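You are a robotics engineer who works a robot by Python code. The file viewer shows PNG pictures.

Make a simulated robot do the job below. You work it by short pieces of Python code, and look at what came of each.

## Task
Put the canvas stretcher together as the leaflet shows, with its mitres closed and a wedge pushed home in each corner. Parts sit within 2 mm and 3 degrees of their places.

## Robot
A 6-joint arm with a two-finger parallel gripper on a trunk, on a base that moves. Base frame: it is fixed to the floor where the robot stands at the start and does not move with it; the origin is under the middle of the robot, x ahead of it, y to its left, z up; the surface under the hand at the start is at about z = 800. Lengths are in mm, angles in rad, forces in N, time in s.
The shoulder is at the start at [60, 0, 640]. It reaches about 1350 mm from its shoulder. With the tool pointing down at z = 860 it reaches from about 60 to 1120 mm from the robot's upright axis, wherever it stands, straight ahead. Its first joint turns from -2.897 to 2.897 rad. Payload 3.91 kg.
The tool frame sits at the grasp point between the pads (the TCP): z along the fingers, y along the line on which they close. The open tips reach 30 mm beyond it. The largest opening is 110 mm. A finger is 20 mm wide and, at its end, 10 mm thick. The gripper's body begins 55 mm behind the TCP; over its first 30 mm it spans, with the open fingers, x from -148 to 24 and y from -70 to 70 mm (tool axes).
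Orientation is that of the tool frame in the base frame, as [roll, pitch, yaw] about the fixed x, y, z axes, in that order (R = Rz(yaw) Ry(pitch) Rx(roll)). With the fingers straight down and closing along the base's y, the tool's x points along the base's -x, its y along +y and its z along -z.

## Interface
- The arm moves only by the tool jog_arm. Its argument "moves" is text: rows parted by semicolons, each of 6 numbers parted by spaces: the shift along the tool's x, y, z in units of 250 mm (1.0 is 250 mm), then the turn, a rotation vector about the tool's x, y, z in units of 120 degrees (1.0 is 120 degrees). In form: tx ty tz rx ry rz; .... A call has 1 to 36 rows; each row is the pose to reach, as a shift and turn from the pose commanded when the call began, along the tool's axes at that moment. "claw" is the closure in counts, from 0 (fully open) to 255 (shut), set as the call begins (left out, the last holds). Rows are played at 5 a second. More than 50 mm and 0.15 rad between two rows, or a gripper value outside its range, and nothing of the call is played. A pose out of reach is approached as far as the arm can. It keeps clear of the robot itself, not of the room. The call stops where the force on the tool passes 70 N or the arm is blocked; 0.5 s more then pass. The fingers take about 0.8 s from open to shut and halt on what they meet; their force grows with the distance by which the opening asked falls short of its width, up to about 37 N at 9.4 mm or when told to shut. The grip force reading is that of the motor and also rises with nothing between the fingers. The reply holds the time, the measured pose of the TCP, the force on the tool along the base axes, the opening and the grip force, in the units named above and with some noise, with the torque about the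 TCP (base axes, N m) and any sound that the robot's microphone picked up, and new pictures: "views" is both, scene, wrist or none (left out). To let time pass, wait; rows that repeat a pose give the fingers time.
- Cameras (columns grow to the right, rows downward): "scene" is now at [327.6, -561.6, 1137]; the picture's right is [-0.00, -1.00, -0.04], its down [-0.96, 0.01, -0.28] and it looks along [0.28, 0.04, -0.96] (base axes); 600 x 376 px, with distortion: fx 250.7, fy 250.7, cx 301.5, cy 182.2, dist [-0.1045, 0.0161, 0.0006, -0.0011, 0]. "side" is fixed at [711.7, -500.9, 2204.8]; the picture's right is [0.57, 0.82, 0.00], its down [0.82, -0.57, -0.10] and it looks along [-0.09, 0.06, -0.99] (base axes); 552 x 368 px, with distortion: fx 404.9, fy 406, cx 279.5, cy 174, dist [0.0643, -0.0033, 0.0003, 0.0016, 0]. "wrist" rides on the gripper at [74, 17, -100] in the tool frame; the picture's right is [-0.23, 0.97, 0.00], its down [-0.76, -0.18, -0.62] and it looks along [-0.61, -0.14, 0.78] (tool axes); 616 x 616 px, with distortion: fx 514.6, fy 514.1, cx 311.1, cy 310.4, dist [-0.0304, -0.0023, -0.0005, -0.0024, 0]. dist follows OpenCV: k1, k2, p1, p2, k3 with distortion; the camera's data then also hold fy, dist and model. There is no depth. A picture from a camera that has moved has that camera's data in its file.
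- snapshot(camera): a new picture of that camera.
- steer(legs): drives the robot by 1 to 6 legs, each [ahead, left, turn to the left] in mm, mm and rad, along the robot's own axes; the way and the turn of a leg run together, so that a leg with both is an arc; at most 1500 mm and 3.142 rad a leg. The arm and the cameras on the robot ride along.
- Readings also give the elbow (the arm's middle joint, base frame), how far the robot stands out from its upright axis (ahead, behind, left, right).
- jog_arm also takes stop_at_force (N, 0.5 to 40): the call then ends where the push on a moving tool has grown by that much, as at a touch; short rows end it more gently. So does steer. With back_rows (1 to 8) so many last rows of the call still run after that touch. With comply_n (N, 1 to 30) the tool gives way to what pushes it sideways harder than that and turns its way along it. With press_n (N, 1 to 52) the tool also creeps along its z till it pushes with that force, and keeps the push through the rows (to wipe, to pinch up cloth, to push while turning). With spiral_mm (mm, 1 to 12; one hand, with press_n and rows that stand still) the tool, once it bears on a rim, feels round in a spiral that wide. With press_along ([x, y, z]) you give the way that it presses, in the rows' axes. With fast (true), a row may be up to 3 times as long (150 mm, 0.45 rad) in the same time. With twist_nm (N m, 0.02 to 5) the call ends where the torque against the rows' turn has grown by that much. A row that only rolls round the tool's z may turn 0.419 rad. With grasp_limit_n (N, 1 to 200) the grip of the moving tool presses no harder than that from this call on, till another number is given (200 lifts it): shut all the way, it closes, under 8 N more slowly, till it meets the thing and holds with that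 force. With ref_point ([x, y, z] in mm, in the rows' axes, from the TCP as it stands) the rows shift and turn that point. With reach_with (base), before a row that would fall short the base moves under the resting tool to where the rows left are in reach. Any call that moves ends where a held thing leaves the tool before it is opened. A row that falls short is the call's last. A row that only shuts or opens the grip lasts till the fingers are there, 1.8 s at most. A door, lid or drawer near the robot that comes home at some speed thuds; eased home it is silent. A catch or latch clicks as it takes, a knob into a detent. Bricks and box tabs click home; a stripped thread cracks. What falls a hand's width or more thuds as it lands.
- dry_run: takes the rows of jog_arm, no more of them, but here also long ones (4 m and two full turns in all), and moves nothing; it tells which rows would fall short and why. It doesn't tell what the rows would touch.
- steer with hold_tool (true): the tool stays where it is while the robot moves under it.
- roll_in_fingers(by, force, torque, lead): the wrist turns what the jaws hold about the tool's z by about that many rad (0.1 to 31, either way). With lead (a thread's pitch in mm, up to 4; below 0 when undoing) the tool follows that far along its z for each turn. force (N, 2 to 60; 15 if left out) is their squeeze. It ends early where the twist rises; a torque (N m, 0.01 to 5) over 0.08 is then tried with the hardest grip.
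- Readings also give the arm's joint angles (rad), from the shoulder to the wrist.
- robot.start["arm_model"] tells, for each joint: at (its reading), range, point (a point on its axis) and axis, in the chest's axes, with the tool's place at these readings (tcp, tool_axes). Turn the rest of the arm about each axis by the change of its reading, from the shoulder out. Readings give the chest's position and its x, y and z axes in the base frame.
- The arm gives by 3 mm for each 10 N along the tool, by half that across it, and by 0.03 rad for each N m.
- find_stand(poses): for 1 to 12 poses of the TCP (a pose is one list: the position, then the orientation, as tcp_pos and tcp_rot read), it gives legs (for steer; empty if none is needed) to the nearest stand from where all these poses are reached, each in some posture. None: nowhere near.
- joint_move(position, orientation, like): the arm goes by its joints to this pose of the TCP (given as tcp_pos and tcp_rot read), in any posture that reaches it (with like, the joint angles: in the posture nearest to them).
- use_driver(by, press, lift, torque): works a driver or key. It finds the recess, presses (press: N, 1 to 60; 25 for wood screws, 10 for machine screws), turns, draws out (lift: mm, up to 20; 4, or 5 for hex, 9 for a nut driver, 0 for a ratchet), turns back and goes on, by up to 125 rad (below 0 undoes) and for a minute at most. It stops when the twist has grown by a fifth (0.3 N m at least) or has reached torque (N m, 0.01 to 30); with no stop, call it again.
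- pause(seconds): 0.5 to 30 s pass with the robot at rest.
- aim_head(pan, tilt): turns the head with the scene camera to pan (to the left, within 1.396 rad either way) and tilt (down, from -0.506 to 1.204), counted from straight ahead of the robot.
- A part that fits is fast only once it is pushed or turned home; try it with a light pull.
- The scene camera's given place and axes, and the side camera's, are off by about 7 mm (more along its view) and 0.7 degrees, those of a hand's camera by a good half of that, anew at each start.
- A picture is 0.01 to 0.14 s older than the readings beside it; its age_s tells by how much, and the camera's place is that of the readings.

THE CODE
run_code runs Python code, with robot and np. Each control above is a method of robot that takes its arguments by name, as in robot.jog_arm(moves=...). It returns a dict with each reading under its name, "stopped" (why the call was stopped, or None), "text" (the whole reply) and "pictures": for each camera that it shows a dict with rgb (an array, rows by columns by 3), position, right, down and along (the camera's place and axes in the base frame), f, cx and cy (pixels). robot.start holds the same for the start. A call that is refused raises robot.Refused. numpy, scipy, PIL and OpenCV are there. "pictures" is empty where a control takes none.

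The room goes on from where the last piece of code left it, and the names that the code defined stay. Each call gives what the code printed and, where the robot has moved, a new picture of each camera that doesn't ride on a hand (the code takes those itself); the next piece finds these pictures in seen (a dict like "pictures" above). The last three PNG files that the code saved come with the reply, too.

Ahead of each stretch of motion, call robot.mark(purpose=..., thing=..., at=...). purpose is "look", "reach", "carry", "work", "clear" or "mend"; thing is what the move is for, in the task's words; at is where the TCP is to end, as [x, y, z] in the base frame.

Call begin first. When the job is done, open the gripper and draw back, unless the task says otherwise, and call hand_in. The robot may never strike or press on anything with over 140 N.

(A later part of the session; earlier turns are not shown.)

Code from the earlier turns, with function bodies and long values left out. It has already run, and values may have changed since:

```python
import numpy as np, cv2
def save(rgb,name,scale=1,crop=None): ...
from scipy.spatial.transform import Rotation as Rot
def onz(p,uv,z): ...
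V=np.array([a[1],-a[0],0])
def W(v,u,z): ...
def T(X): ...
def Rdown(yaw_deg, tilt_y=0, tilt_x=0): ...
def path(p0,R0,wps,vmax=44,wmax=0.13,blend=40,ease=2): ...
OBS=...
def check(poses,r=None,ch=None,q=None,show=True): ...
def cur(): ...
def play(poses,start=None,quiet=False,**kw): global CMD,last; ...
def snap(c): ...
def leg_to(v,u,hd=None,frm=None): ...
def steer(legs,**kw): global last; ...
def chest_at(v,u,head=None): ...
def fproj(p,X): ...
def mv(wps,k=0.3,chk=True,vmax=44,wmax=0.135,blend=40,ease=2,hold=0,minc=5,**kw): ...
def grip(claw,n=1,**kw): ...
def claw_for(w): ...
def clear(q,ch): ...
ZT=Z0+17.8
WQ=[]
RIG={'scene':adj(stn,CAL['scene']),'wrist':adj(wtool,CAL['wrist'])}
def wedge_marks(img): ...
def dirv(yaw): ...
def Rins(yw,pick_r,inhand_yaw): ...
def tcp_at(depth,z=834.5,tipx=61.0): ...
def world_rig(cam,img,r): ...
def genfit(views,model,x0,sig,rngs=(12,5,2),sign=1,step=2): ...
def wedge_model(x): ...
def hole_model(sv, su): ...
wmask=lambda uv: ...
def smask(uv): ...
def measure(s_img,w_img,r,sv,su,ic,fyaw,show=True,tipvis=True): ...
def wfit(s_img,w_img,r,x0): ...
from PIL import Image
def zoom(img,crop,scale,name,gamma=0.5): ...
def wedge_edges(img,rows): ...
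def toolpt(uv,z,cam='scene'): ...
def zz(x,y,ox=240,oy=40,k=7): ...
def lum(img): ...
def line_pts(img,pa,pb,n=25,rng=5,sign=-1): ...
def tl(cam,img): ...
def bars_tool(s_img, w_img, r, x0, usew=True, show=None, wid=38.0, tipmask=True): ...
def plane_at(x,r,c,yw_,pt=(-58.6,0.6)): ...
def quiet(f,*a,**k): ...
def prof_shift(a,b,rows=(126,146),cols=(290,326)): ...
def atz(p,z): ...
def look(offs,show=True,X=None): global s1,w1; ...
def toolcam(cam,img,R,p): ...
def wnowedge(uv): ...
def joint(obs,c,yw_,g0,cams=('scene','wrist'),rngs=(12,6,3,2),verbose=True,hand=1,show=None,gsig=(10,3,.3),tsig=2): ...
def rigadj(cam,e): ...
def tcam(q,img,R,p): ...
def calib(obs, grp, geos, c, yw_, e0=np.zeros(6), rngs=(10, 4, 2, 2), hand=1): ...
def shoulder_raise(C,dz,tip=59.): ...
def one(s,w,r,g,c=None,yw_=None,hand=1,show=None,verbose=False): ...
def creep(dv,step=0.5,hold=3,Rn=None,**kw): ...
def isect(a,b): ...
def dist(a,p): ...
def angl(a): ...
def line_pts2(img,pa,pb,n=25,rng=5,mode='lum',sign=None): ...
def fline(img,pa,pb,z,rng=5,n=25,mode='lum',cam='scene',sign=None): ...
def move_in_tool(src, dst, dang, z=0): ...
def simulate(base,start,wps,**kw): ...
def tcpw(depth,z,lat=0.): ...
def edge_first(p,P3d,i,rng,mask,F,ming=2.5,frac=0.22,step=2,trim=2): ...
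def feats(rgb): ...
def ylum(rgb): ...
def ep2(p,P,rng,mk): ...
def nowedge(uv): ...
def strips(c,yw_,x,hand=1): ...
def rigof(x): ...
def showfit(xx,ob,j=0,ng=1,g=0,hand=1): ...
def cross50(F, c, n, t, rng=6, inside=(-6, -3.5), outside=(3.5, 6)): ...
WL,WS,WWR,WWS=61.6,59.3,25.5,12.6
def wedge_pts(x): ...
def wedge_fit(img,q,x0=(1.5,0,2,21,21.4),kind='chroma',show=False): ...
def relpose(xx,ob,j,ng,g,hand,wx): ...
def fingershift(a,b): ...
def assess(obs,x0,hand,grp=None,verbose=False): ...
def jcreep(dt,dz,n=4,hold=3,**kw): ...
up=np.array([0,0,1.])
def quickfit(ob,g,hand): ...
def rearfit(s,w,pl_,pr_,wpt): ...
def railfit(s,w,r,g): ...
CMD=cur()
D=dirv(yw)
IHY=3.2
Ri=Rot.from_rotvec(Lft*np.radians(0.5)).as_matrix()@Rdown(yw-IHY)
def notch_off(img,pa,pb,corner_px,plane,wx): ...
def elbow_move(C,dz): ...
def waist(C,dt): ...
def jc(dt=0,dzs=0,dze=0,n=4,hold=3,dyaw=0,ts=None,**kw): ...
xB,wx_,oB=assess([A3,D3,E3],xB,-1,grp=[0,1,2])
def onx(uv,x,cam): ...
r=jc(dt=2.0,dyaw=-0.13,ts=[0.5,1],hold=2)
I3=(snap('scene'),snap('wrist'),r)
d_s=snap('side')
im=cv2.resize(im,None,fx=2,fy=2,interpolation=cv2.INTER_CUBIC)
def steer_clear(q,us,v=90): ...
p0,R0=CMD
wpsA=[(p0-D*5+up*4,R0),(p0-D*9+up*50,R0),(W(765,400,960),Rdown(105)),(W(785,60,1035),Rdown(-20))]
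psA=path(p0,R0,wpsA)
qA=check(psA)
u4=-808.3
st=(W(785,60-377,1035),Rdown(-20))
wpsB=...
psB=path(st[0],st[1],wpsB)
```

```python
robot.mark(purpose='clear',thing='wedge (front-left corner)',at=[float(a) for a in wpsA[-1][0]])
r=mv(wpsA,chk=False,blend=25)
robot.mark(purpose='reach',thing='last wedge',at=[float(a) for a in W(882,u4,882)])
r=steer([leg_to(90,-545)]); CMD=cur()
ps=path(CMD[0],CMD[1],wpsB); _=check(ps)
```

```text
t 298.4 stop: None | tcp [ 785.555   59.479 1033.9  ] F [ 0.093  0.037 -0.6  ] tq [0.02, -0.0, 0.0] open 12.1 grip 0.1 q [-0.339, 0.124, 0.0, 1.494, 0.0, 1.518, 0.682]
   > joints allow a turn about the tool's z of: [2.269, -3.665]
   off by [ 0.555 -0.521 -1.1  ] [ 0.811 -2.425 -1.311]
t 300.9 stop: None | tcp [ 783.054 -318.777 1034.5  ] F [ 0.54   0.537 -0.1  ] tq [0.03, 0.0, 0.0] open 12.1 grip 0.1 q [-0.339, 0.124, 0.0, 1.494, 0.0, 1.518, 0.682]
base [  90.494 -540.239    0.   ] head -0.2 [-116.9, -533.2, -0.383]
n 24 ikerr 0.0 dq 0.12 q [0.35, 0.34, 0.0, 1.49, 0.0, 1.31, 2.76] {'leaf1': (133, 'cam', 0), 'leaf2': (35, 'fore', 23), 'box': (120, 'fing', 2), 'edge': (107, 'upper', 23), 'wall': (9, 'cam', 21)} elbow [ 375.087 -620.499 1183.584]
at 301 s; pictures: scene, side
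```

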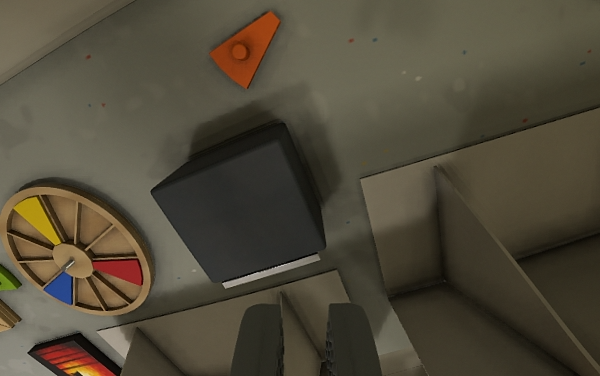

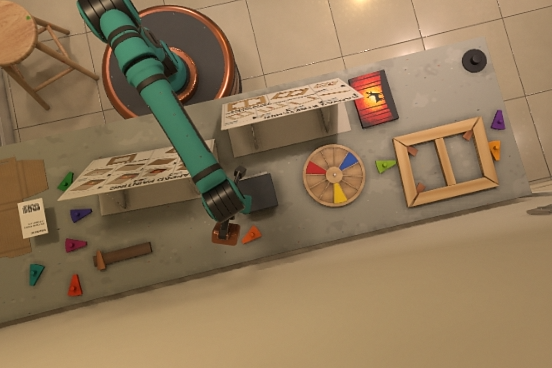

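```python
r=mv(wpsB,chk=False,claw=claw_for(36),hold=1)
a4=(snap('scene'),snap('wrist'),r)
res,res2=railfit(a4[0],a4[1],r,(885.5,-808.3,181.4)); print(res,res2)
```

```text
t 306.8 stop: None | tcp [ 881.298 -808.404  881.   ] F [-0.574  0.633  0.4  ] tq [0.01, 0.02, 0.01] open 35.3 grip 0.1 q [0.347, 0.33, 0.0, 1.499, 0.002, 1.311, 2.765]
   > joints allow a turn about the tool's z of: [0.175, -5.76]
   off by [-0.702 -0.104 -1.   ] [0.515 3.014 2.779]
pose [886.62, -807.9, 181.58] z 816.4 n [[14, 0, 1, 0, 14, 5]] med res 0.18
pose [886.19, -808.18, 181.9] z 816.4 n [[14, 0, 1, 0, 1, 0]] med res 0.03
[ 886.622 -807.902  181.581] [ 886.185 -808.181  181.901]
at 307 s; pictures: scene, side, a.png, b.png
```

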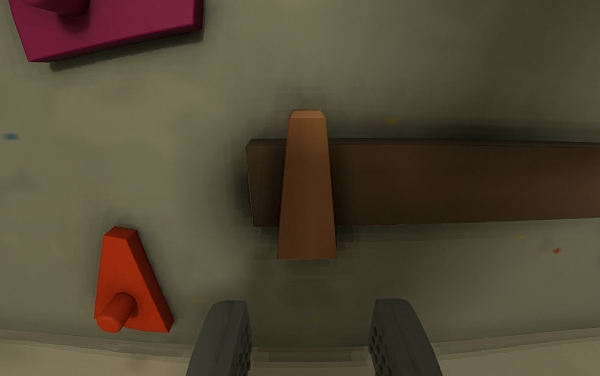

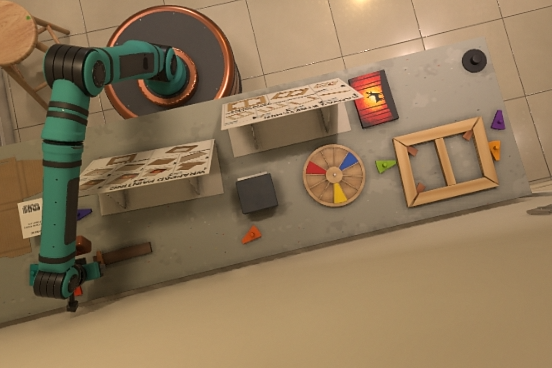

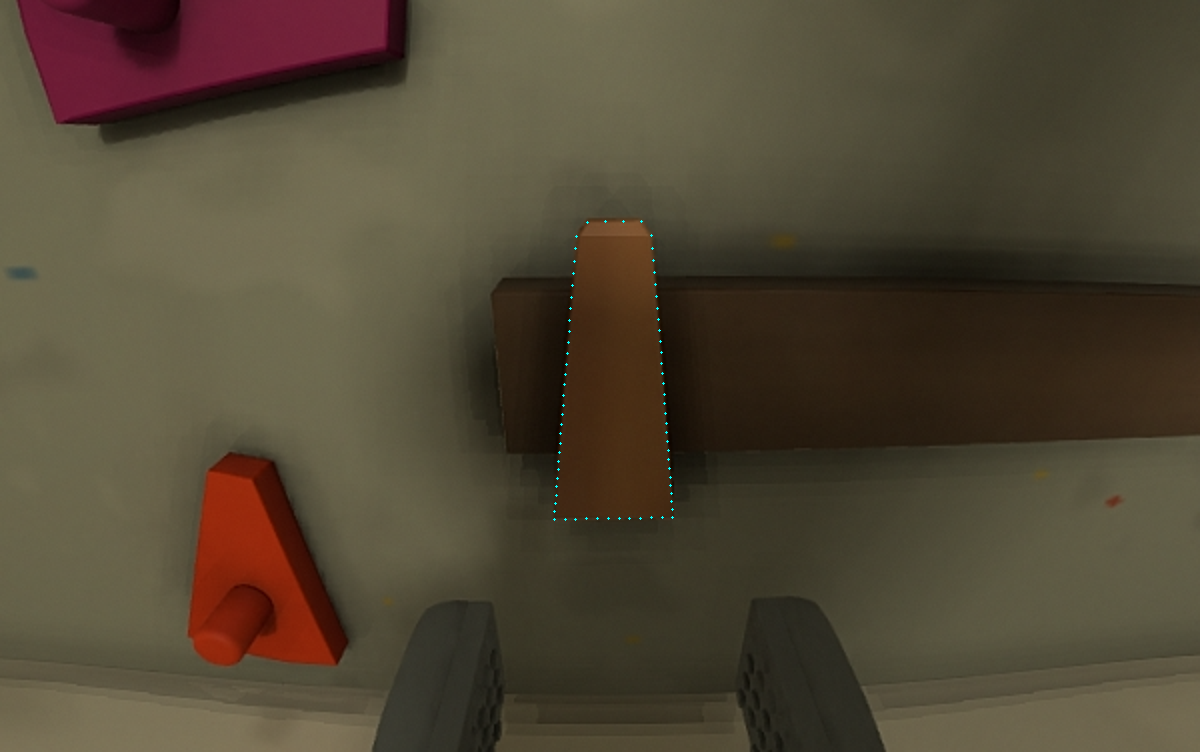

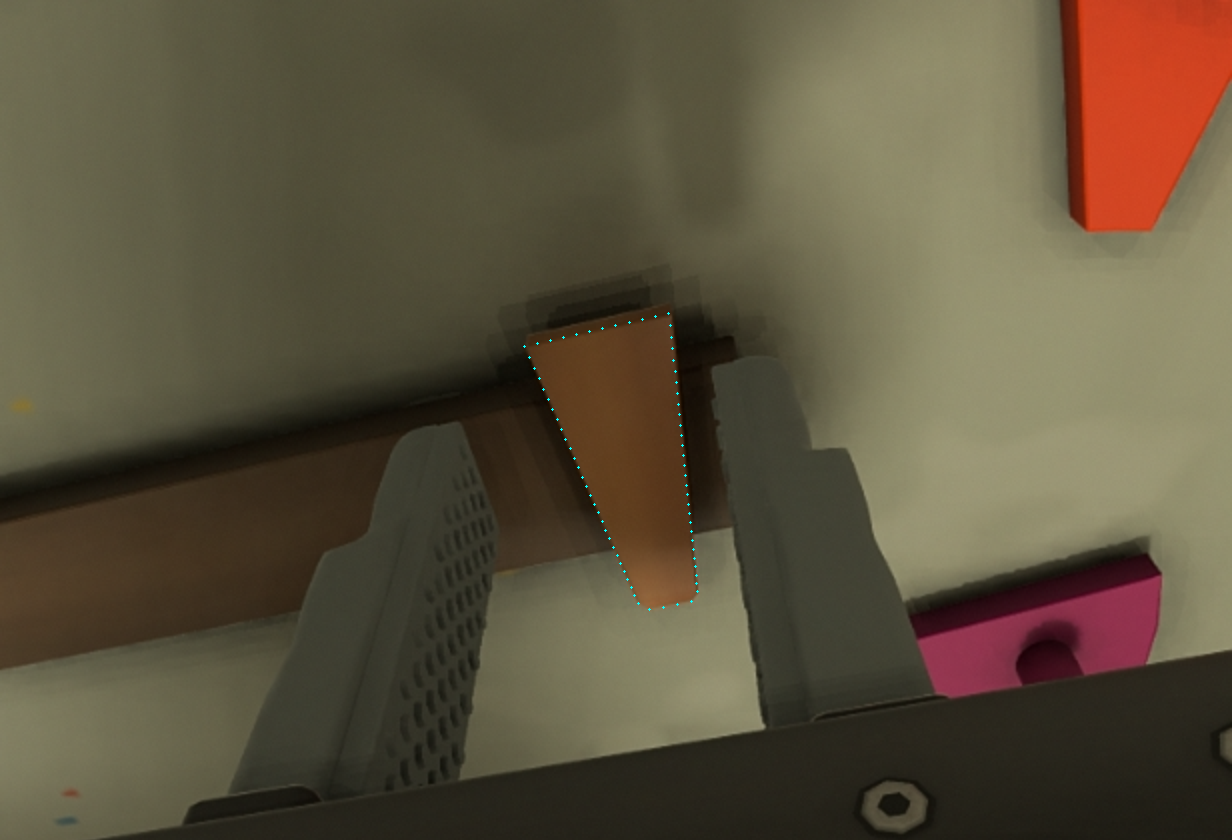

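```python
tg=(W(884.2,-808.0,838.6),Rdown(-178.4))
robot.mark(purpose='reach',thing='last wedge',at=[float(a) for a in tg[0]])
r=mv([tg],vmax=14,hold=2,stop_at_force=None) if False else mv([tg],vmax=14,hold=2)
b4=(snap('scene'),snap('wrist'),r)
print(wedge_fit(b4[0],RIG['scene'],x0=(2,0,0,21.5,21.5)))
save(b4[0]['rgb'],'s.png',2); save(b4[1]['rgb'],'w.png',1.3)
```

```text
n 8 ikerr 0.0 dq 0.02 q [0.35, 0.35, 0.0, 1.55, 0.0, 1.24, 2.76] {'leaf1': (265, 'upper', 3), 'leaf2': (10, 'fore', 5), 'box': (428, 'body', 3), 'edge': (103, 'upper', 4), 'wall': (7, 'cam', 4)} elbow [ 384.305 -624.959 1178.473]
t 308.4 stop: None | tcp [ 883.88  -808.131  837.8  ] F [-0.185  0.465 -0.5  ] tq [0.01, 0.02, -0.05] open 35.3 grip 0.3 q [0.346, 0.349, 0.0, 1.552, 0.002, 1.239, 2.766]
   > mean force: [0.29, -0.54, -0.18]
   > joints allow a turn about the tool's z of: [0.175, -5.76]
   off by [-0.32  -0.131 -0.8  ] [ 0.51   3.015 -0.712]
(array([ 3.369,  0.292,  0.044, 21.285, 21.342]), np.float64(0.08583297857288548), 60)
at 308 s; pictures: scene, side, s.png, w.png
```

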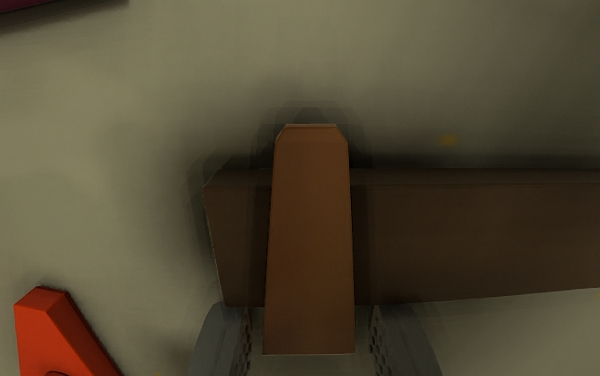

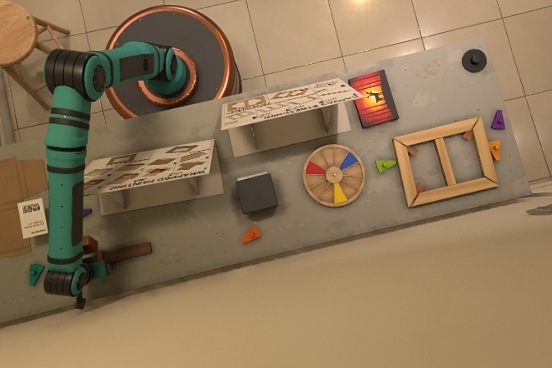

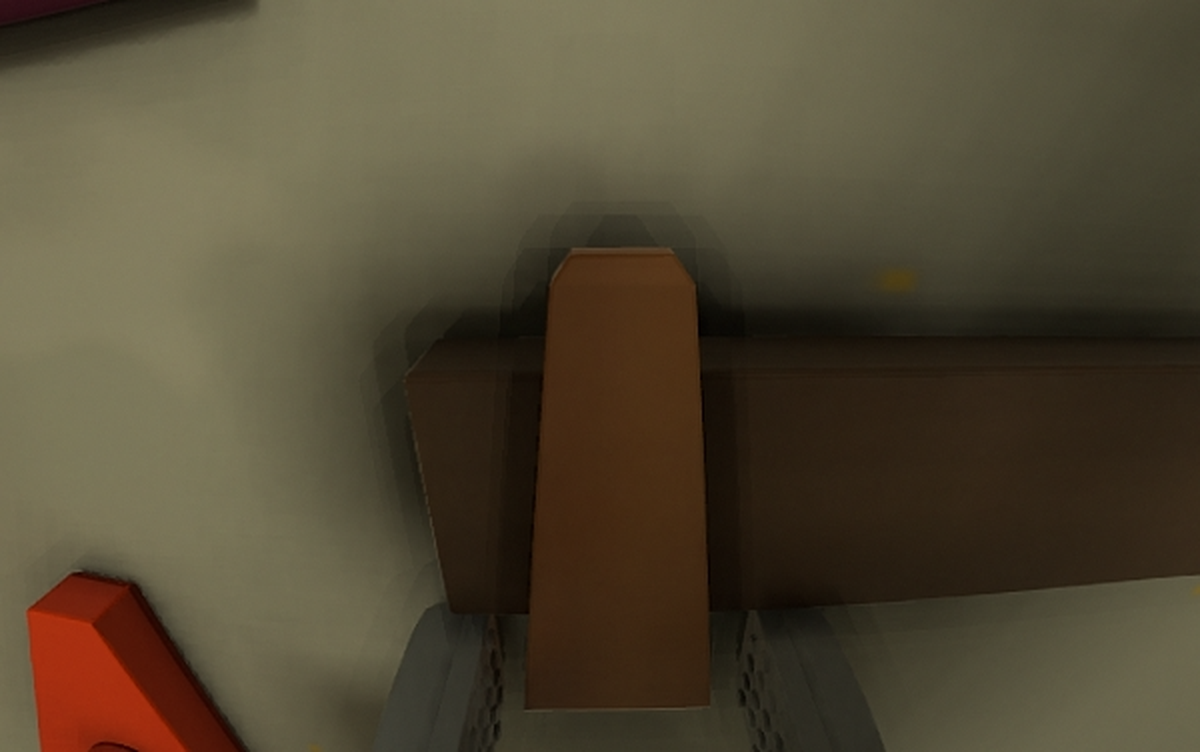

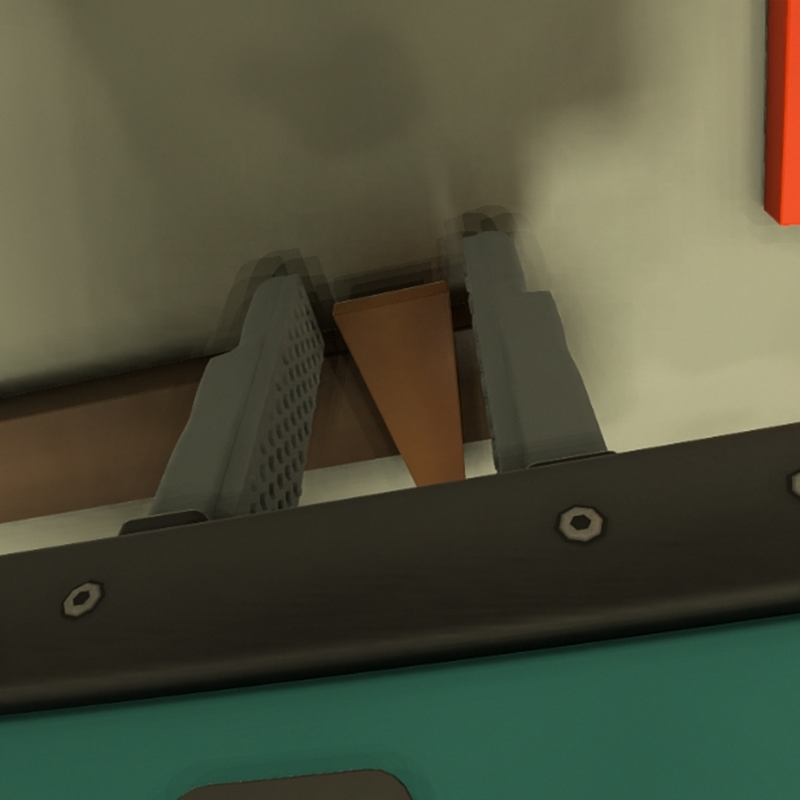

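```python
r=grip(255,n=2)
c4=(snap('scene'),snap('wrist'),r)
print(wedge_fit(c4[0],RIG['scene'],x0=(3,0,2,21.5,21.5)))
save(c4[0]['rgb'],'s.png',2)
p0,R0=CMD
wpsC=[(p0+up*25,R0),(p0+up*62-V*6,R0),(W(835,-620,1010),Rdown(-135)),(W(785,-500,1035),Rdown(-70))]
psC=path(p0,R0,wpsC,blend=25); qC=check(psC)
steer_clear(qC,np.linspace(-540,800,40))
```

```text
t 309.2 stop: None | tcp [ 883.713 -807.982  837.8  ] F [ 0.463 -0.354  1.   ] tq [-0.04, 0.01, -0.01] open 24.4 grip 37.2 q [0.346, 0.349, 0.0, 1.552, 0.002, 1.239, 2.766]
   > mean force: [-0.04, -0.22, 0.86]
   > joints allow a turn about the tool's z of: [0.175, -5.76]
(array([ 2.952, -0.501,  1.363, 20.68 , 21.461]), np.float64(0.13154124015852908), 60)
n 18 ikerr 0.0 dq 0.11 q [-0.07, 0.07, 0.0, 1.56, 0.0, 1.51, 1.28] {'leaf1': (215, 'cam', 17), 'leaf2': (16, 'fore', 0), 'box': (203, 'fing', 17), 'edge': (104, 'upper', 0), 'wall': (7, 'cam', 0)} elbow [ 237.088 -534.312 1226.927]
steer {'leaf1': (140, 'body', -334), 'leaf2': (36, 'body', -403), 'box': (126, 'fing', -368), 'edge': (163, 'upper', -540), 'wall': (117, 'head', 663)}
at 309 s; pictures: scene, side, s.png
```

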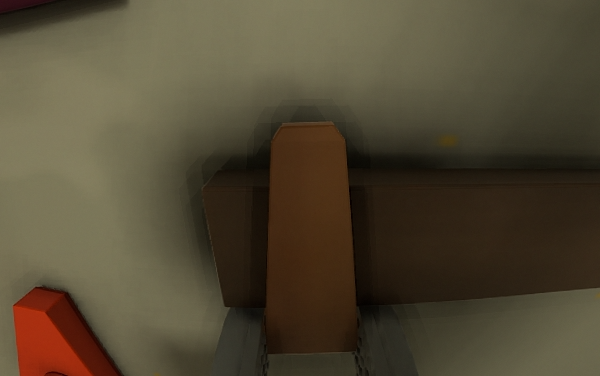

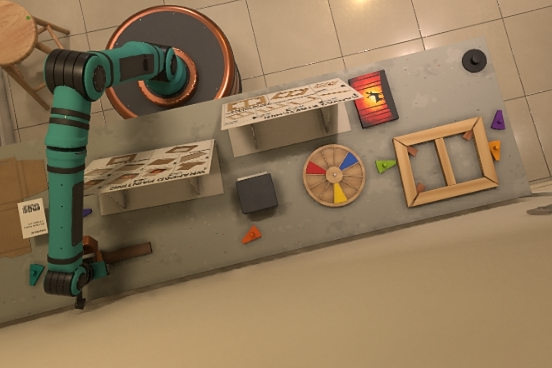

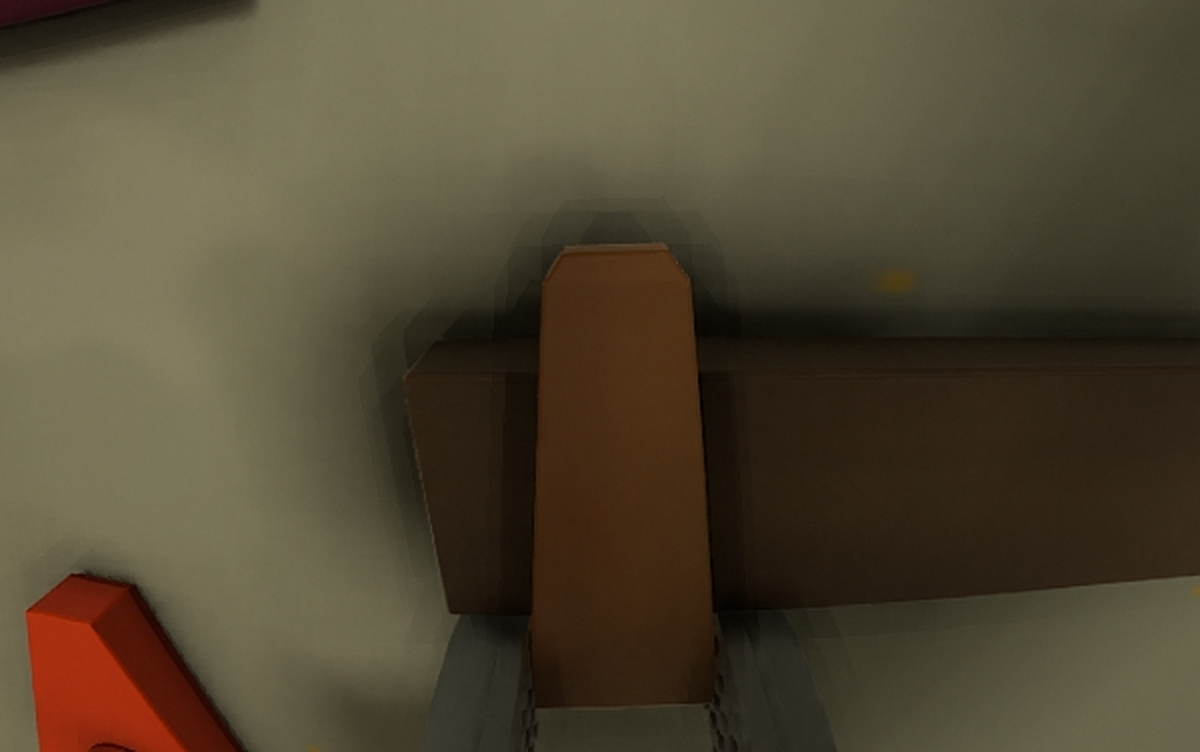

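```python
wpsC=[(p0+up*25,R0),(p0+up*62-V*6,R0),(W(850,-800,1000),Rdown(-140)),(W(800,-800,1075),Rdown(-70))]
psC=path(p0,R0,wpsC,blend=25); qC=check(psC)
steer_clear(qC,np.linspace(-540,800,60))
ic=np.array([868.5,510.0]); yw=45.7; D=dirv(yw); Lft=dirv(yw+90)
st=(W(800,-800+1340,1075),Rdown(-70))
wpsD=[(W(795,480,950),Rdown(10)),(tcpw(-17,885),Rdown(42)),(tcpw(-15,850),Rdown(44))]
qD=check(path(st[0],st[1],wpsD),ch=chest_at(90,800),q=qC)
print(OBS['leaf2'].max(0),OBS['leaf1'].max(0)); print(IHY, Ri, Rdown(134.3-IHY))
```

```text
n 18 ikerr 0.0 dq 0.13 q [0.38, 0.18, 0.0, 1.35, 0.0, 1.61, 0.84] {'leaf1': (265, 'upper', 0), 'leaf2': (16, 'fore', 0), 'box': (428, 'body', 0), 'edge': (104, 'upper', 0), 'wall': (7, 'cam', 0)} elbow [ 294.164 -597.069 1212.768]
steer {'leaf1': (161, 'upper', 28), 'leaf2': (66, 'fing', -108), 'box': (166, 'fing', -63), 'edge': (142, 'upper', -540), 'wall': (103, 'body', 777)}
n 18 ikerr 0.0 dq 0.14 q [0.48, 0.3, 0.0, 1.61, 0.0, 1.23, -1.25] {'leaf1': (332, 'cam', 15), 'leaf2': (756, 'cam', 16), 'box': (585, 'body', 15), 'edge': (154, 'upper', 17), 'wall': (40, 'head', 13)} elbow [ 344.028  700.903 1192.634]
[ 687. -360. 1065.] [ 572.  114. 1065.]
3.2 [[ 0.333 -0.943  0.003]
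 [-0.943 -0.333 -0.008]
 [ 0.009 -0.    -1.   ]] [[ 0.333 -0.943  0.   ]
 [-0.943 -0.333  0.   ]
 [ 0.     0.    -1.   ]]
at 309 s; pictures: none, as the robot has not moved
```

```python
robot.mark(purpose='carry',thing='last wedge',at=[float(a) for a in tcpw(-15,850)])
r=mv(wpsC,chk=False,blend=25)
d4=(snap('scene'),None,r); print(wedge_fit(d4[0],RIG['scene'],x0=(3,0,2,21,21.5)))
r=steer([leg_to(90,830)]); CMD=cur()
e4=(snap('scene'),snap('wrist'),r); print(wedge_fit(e4[0],RIG['scene'],x0=(3,0,2,21,21.5)))
save(e4[0]['rgb'],'s.png',2)
```

```text
t 313.3 stop: None | tcp [ 799.776 -801.198 1075.5  ] F [ 0.614  0.351 -0.2  ] tq [-0.02, 0.0, 0.0] open 24.4 grip 37.1 q [0.38, 0.182, 0.0, 1.347, 0.005, 1.609, 0.841]
   > joints allow a turn about the tool's z of: [2.094, -3.84]
   off by [-0.224 -1.198  0.5  ] [ 3.363 -0.473 -1.65 ]
(array([ 4.674,  0.454,  1.284, 20.78 , 20.893]), np.float64(0.10577016759787998), 55)
t 320.3 stop: None | tcp [ 806.657  572.638 1075.6  ] F [-0.518  0.763  0.3  ] tq [0.01, 0.03, 0.01] open 24.4 grip 37.0 q [0.379, 0.182, 0.0, 1.347, 0.005, 1.609, 0.843]
base [101.054 841.01    0.   ] head -0.8 [404.5, 745.2, -0.392]
(array([ 4.188,  0.304,  1.415, 21.127, 21.314]), np.float64(0.08772740374438745), 59)
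at 320 s; pictures: scene, side, s.png
```

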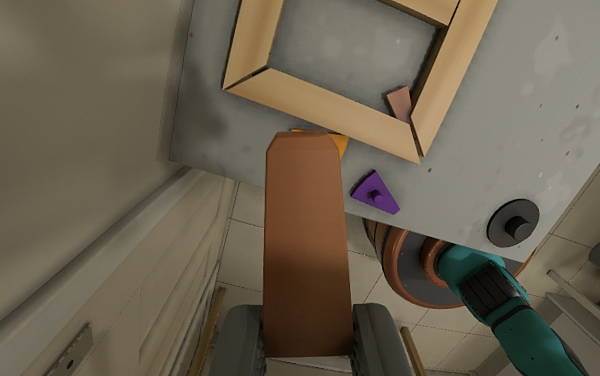

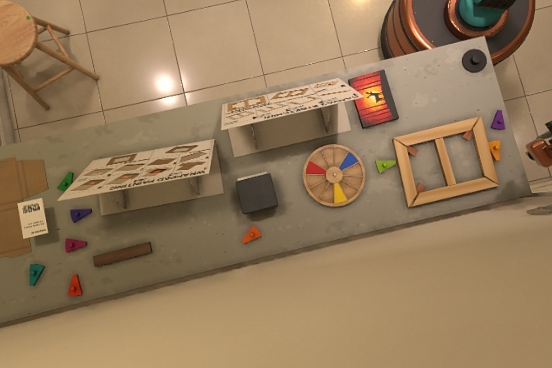

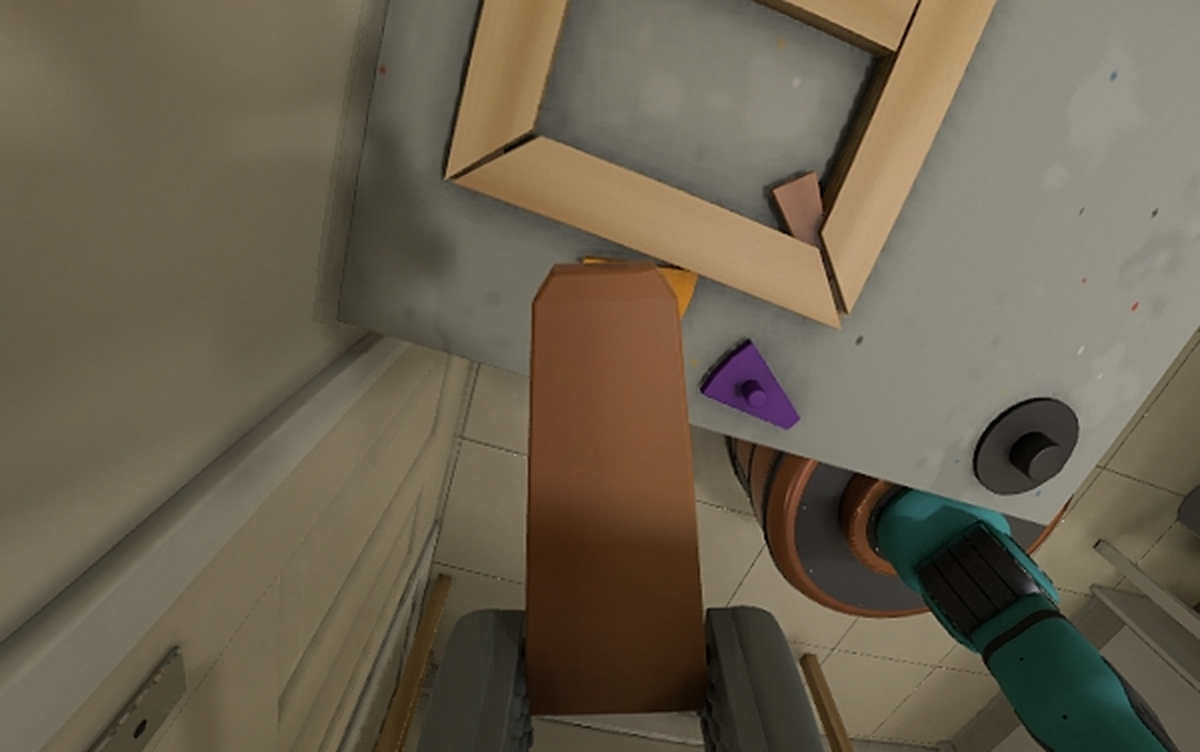

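```python
S=world_rig('scene',e4[0],e4[2])
for nm,uv in (('left bar inner rear',(271.5,69)),('rear bar inner left',(267,64.5)),('rear outer',(222.5,89.5)),('left outer rear',(227,90.5)),('left inner front',(409.5,124)),('front inner left',(410.5,116)),('cross/front',(448,26))):
    print(nm,T(onz(S,uv,ZT)))
print(np.round(xB[:6],2))
```

```text
left bar inner rear [[860.023 511.883 817.897]]
rear bar inner left [[865.683 509.129 817.897]]
rear outer [[903.787 547.597 817.897]]
left outer rear [[898.931 547.136 817.897]]
left inner front [[697.123 515.372 817.897]]
front inner left [[700.185 506.939 817.897]]
cross/front [[703.662 409.522 817.897]]
[ 2.15  0.34  0.06  4.85 -2.    0.18]
at 320 s; pictures: none, as the robot has not moved
```

```python
ic=np.array([860.0,511.9]); yw=43.8; D=dirv(yw); Lft=dirv(yw+90); IHY=1.4
for sgn in (1,-1): print(sgn,Rdown(yw-IHY,tilt_y=0.3*sgn)[2,0])
ty=0.3 if Rdown(yw-IHY,tilt_y=0.3)[2,0]>0 else -0.3
Ri=Rdown(yw-IHY,tilt_y=ty)
wpsD=[(W(792,485,960),Rdown(5)),(tcpw(-17,885,-0.4),Rdown(40)),(tcpw(-13,850,-0.4),Ri)]
robot.mark(purpose='carry',thing='last wedge',at=[float(a) for a in wpsD[-1][0]])
r=mv(wpsD,hold=2,blend=30,ease=3)
A4=(snap('scene'),snap('wrist'),r)
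save(A4[0]['rgb'],'s.png',2); save(A4[1]['rgb'],'w.png',1.3)
```

```text
1 0.00523596383141958
-1 -0.00523596383141958
n 21 ikerr 0.0 dq 0.14 q [0.52, 0.3, 0.0, 1.61, -0.0, 1.24, -1.27] {'leaf1': (332, 'cam', 16), 'leaf2': (762, 'cam', 16), 'box': (587, 'body', 16), 'edge': (169, 'upper', 18), 'wall': (46, 'head', 7)} elbow [ 349.803  731.124 1192.096]
t 324.5 stop: None | tcp [808.035 460.846 850.3  ] F [ 0.334 -0.298  0.5  ] tq [0.0, 0.0, 0.01] open 24.4 grip 37.3 q [0.515, 0.295, 0.0, 1.607, -0.003, 1.237, -1.262]
   > mean force: [0.08, 0.36, -0.27]
   > joints allow a turn about the tool's z of: [4.189, -1.745]
   off by [ 0.59 -0.1   0.3 ] [ 3.422  0.09  -4.223]
at 325 s; pictures: scene, side, s.png, w.png
```

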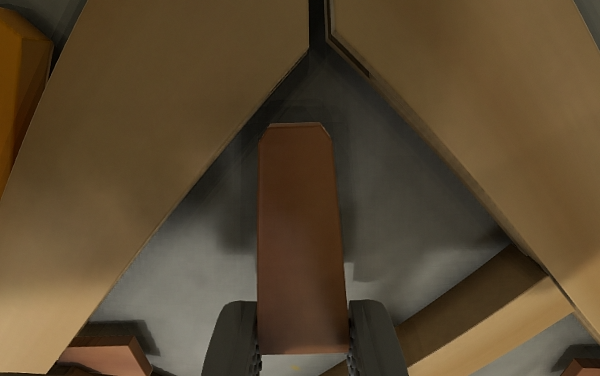

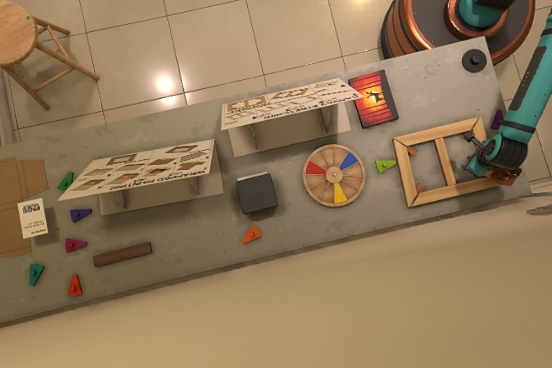

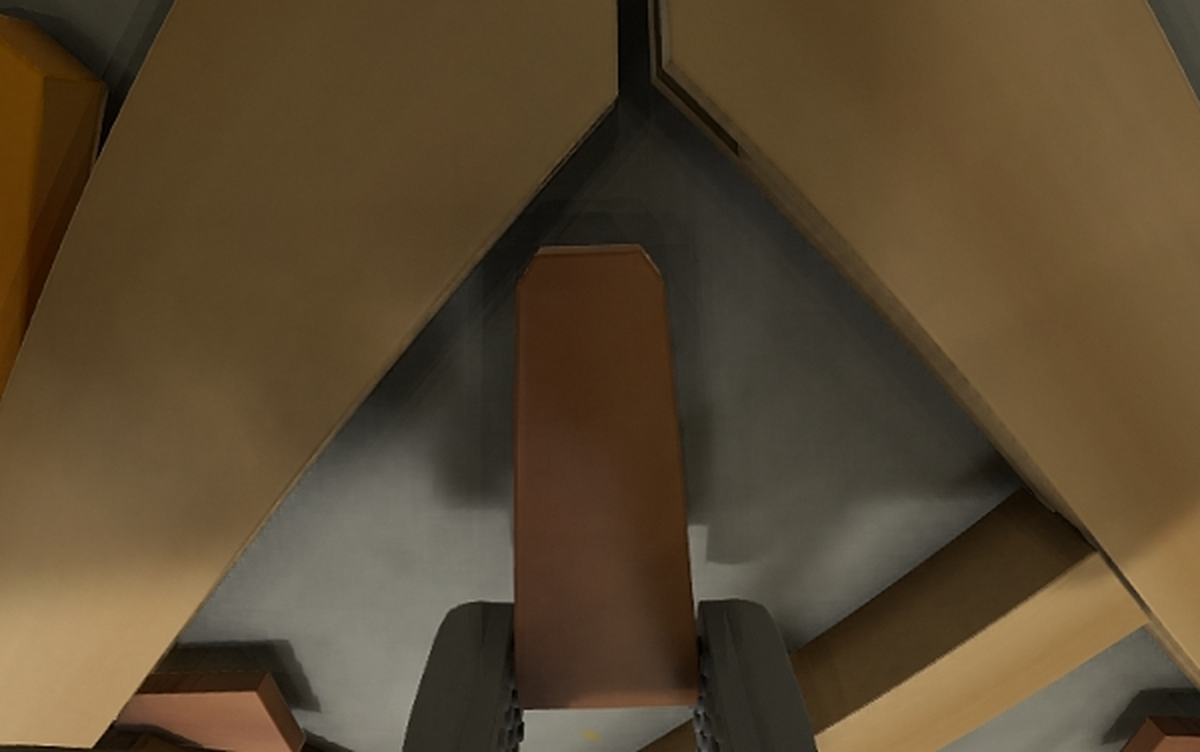

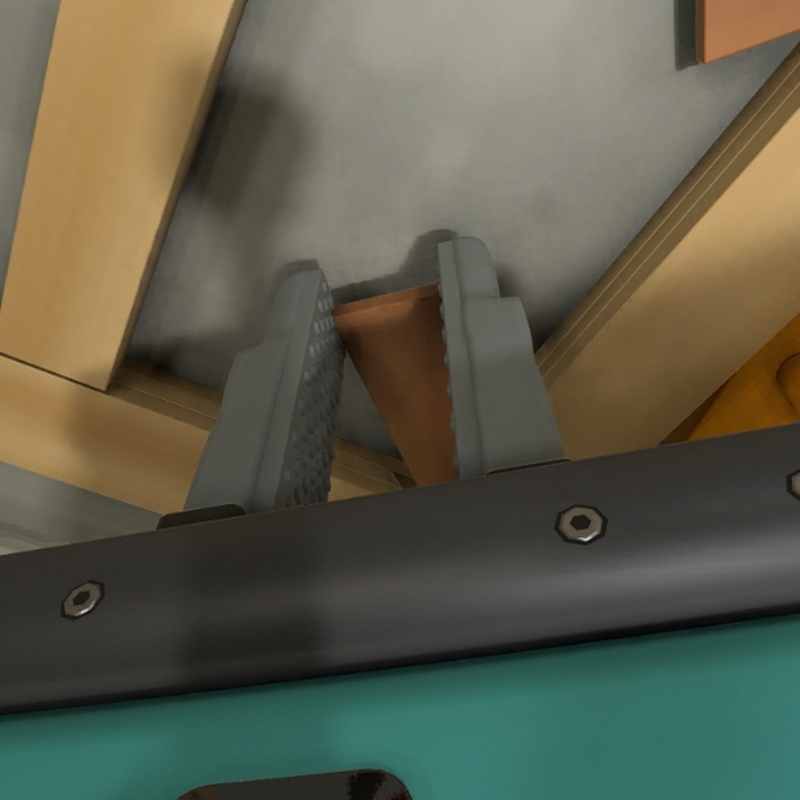

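```python
hand=1
xA,plA=calib([A4],[0],[[0,0,38,5.7,2,38,100.5,2,38]],ic,yw,e0=xB[:6],hand=hand)
qA_=rigof(xA); wxA=wedge_fit(A4[0],qA_,x0=(3,0,1.5,21,21.4)); print(wxA)
oA=relpose(xA,A4,0,1,0,hand,wxA[0])
showfit(xA,A4,hand=hand)
```

```text
rig [ 1.77 -2.39 -0.06 -2.69 -5.91  3.29]
[[ -2.91  -0.32  38.09   8.83   2.02  38.18 101.83   1.99  37.66]]
[[ 0.01  0.09  0.44 -1.21  1.48  0.04]]
0s00:61:-0.08 0s02:23:-0.04 0s10:39:-0.02 0s12:5:-0.03 0s20:20:0.07 0s22:18:0.08 0w00:39:-0.03 0w02:8:-0.33 0w10:6:-0.24 0w12:6:-0.35 0w20:45:0.01 0w22:32:0.04
plane [32.57] [0.]
(array([ 2.389, -0.595,  1.329, 20.396, 21.368]), np.float64(0.12266793338695263), 60)
{'depth': -17.97, 'lat': 6.7, 'dyaw': 0.01, 'gap_short': 6.83, 'gap_long': 20.85, 'dz': 18.38, 'pitch': 0.67}
at 325 s; pictures: a.png, b.png
```

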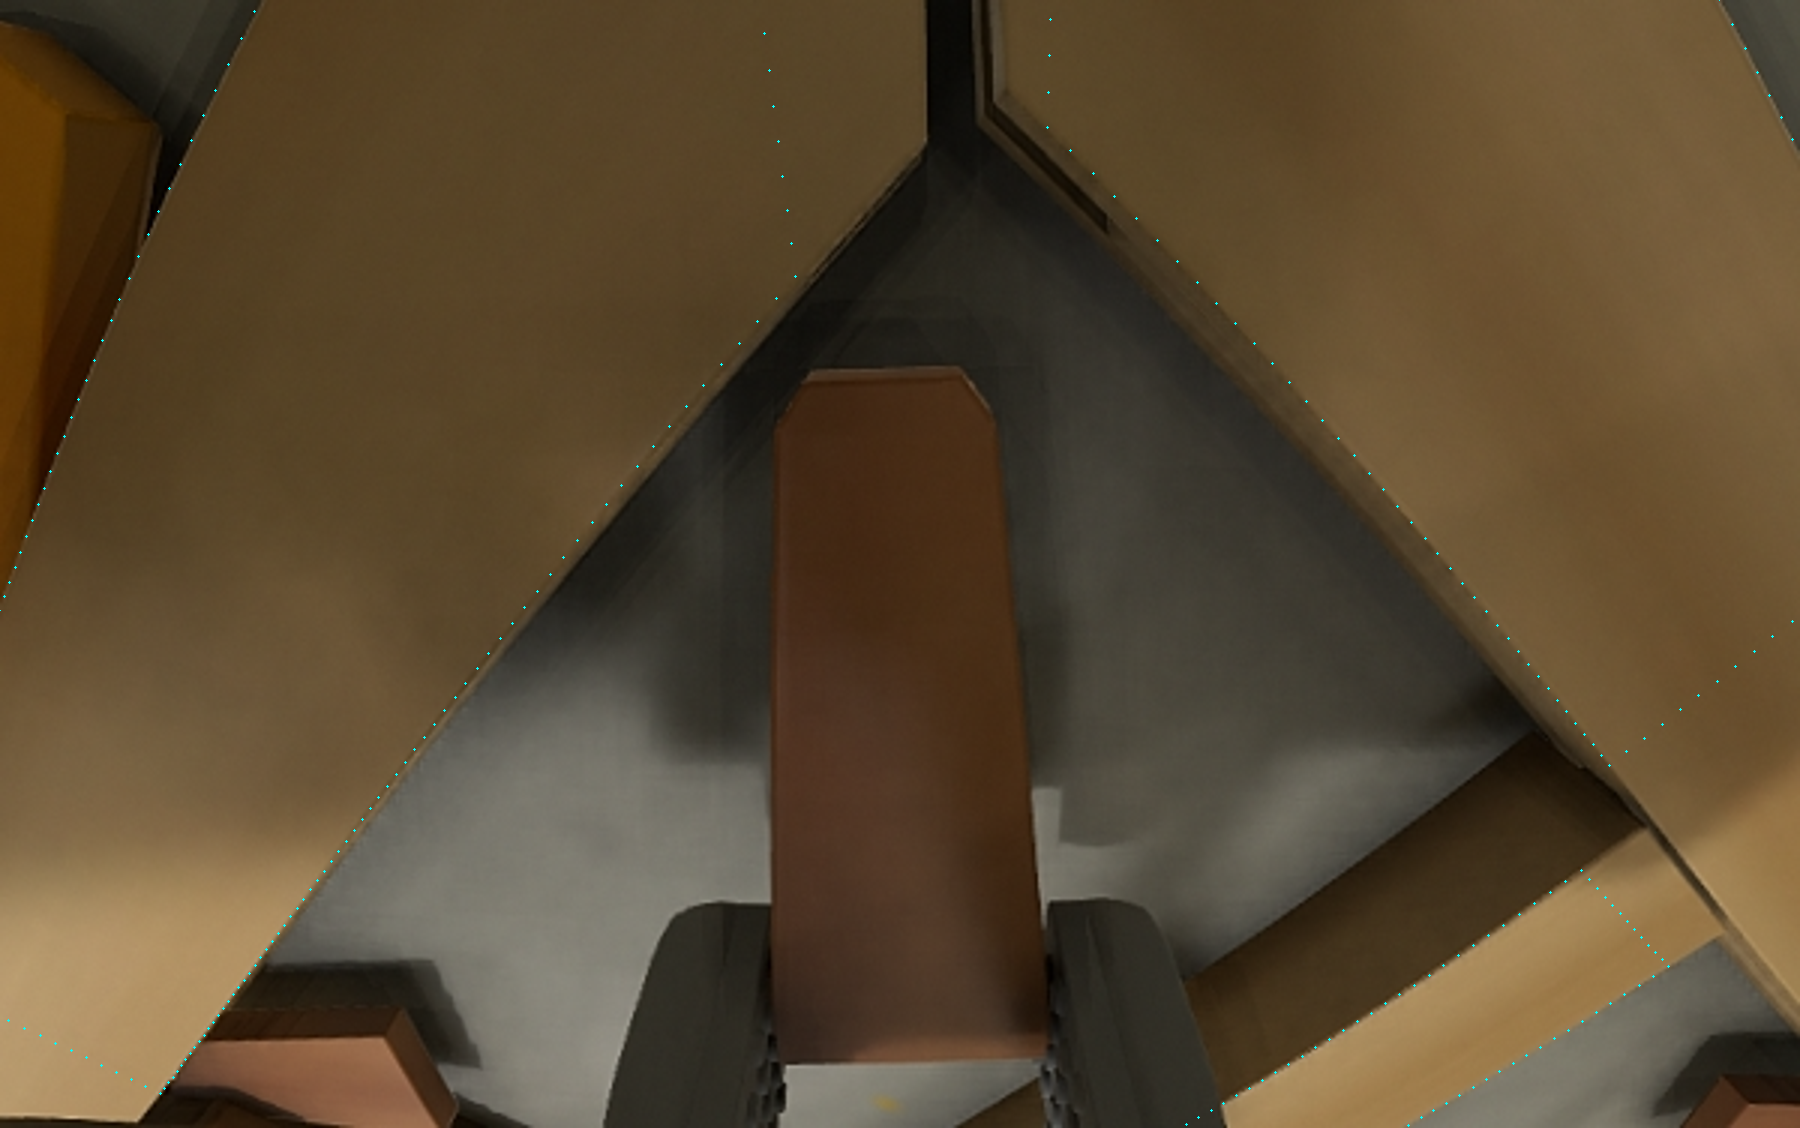

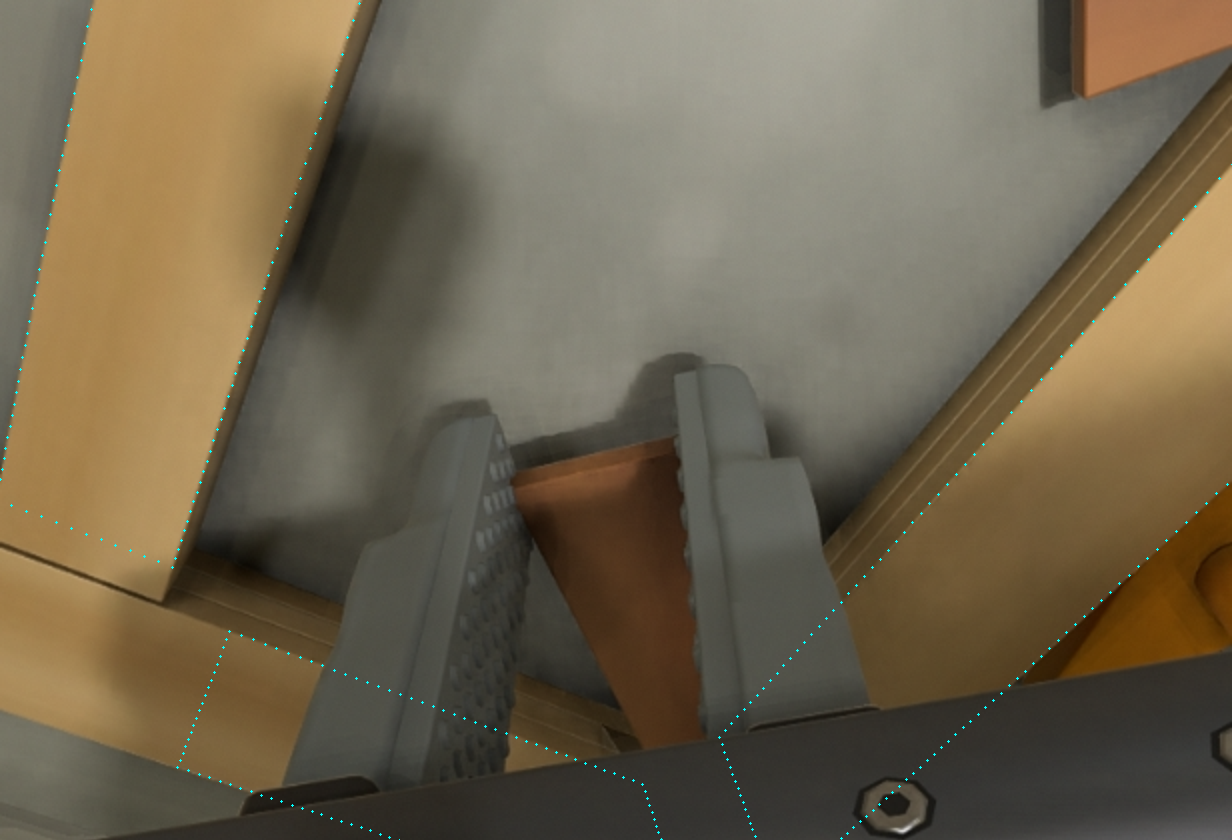

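```python
RIG['scene']=rigof(xA)
zoom(A4[0],(270,0,380,140),8,'s.png',0.45)
notch_off(A4[0],(309,42),(309,3),(309,48.5),plA[0],wxA[0])
print(toolpt([(309,48.5),(335,31),(370,71)],plA[0]))
for kind in ('chroma','o'):
    for im_ in (A4[0],): print(kind,wedge_fit(im_,qA_,x0=(3,0,1.5,21,21.4),kind=kind))
print(WL,WS,WWR,WWS)
```

```text
mitre dir 0.18 (rms 0.005) tip depth -13.21 tip left 2.88 rear left 1.64 corner off line -0.08
[[-72.412  -2.087  32.568]
 [-75.573  -7.066  32.568]
 [-68.321 -14.321  32.568]]
chroma (array([ 2.389, -0.595,  1.329, 20.396, 21.368]), np.float64(0.12266793338695263), 60)
o (array([ 2.395, -0.601,  1.328, 20.421, 21.386]), np.float64(0.1289361745840532), 60)
61.6 59.3 25.5 12.6
at 325 s; pictures: s.png
```

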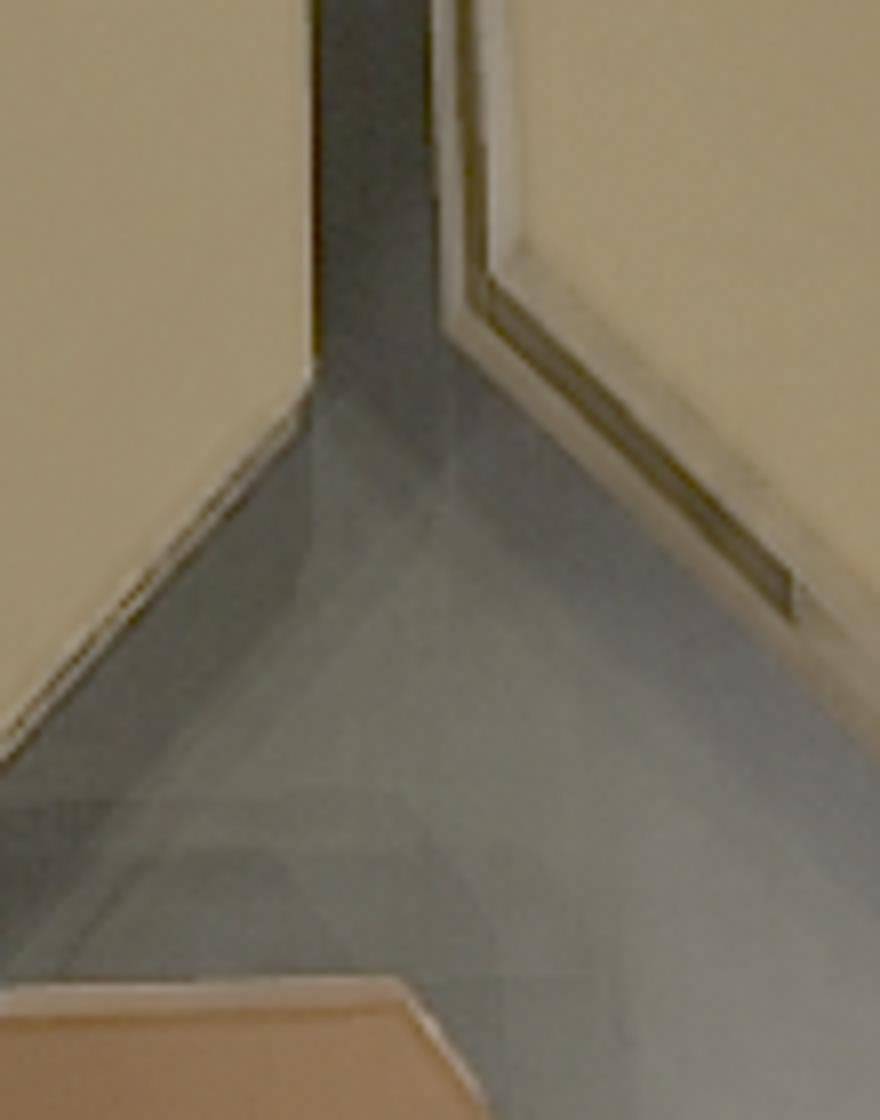

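```python
p0,R0=CMD
Rn=R0@Rot.from_euler('y',0.4,degrees=True).as_matrix(); print(R0[2,0],Rn[2,0])
pn=p0+D*5.7+Lft*(-8.7)+up*(-18.38+0.42+0.7)
robot.mark(purpose='carry',thing='last wedge',at=[float(a) for a in pn])
e=Rot.from_matrix(Rn@R0.T).as_rotvec()
ps=[(p0+(pn-p0)*np.array([th,th,tz]),Rot.from_rotvec(e*th).as_matrix()@R0) for th,tz in ((0.12,0.08),(0.4,0.3),(0.7,0.58),(0.9,0.8),(0.98,0.92),(1,0.975),(1,1))]
r=play(ps+[ps[-1]]*3,start=CMD)
B4=(snap('scene'),snap('wrist'),r)
xB,wxB,oB=assess([A4,B4],xA,hand,verbose=True)
save(B4[0]['rgb'],'s.png',2); save(B4[1]['rgb'],'w.png',1.3)
```

```text
0.004564029254899436 0.011545103512876416
t 326.6 stop: None | tcp [819.155 459.67  832.2  ] F [ 0.092 -0.502  0.3  ] tq [-0.02, 0.0, -0.03] open 24.4 grip 36.5 q [0.508, 0.321, 0.0, 1.604, -0.012, 1.22, -1.262]
   > mean force: [0.01, 0.02, 0.35]
   > joints allow a turn about the tool's z of: [4.189, -1.745]
rig [ 2.09 -2.45 -0.28 -2.57 -6.42  4.56]
[[ -2.53  -0.37  38.14   8.97   1.98  38.24 101.23   1.97  37.56]]
[[ 0.5   0.49  0.18 -0.29  0.36  0.25]
 [-0.47 -0.52  0.31  0.28 -0.3  -0.23]]
0s00:61:-0.04 0s02:23:-0.03 0s10:39:-0.02 0s12:5:0.06 0s20:20:0.10 0s22:17:0.13 0w00:39:-0.03 0w02:7:-0.35 0w10:7:-0.18 0w12:6:-0.19 0w20:45:-0.02 0w22:31:-0.01 1s00:29:-0.09 1s10:37:0.02 1s20:3:0.05 1w00:32:-0.07 1w10:5:0.13 1w20:41:0.01 1w22:15:0.01
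plane [32.38 13.76] [  0.   -18.62]
rig [ 2.09 -2.45 -0.28 -2.57 -6.42  4.56] planes [32.38 13.76] wedge [ 2.69 -0.5   1.16 19.9  21.23] shift [ 0.64 -0.05]
{'depth': -12.21, 'lat': -1.98, 'dyaw': 0.27, 'gap_short': 9.77, 'gap_long': 6.53, 'dz': 0.09, 'pitch': 0.46}
at 327 s; pictures: scene, side, s.png, w.png
```

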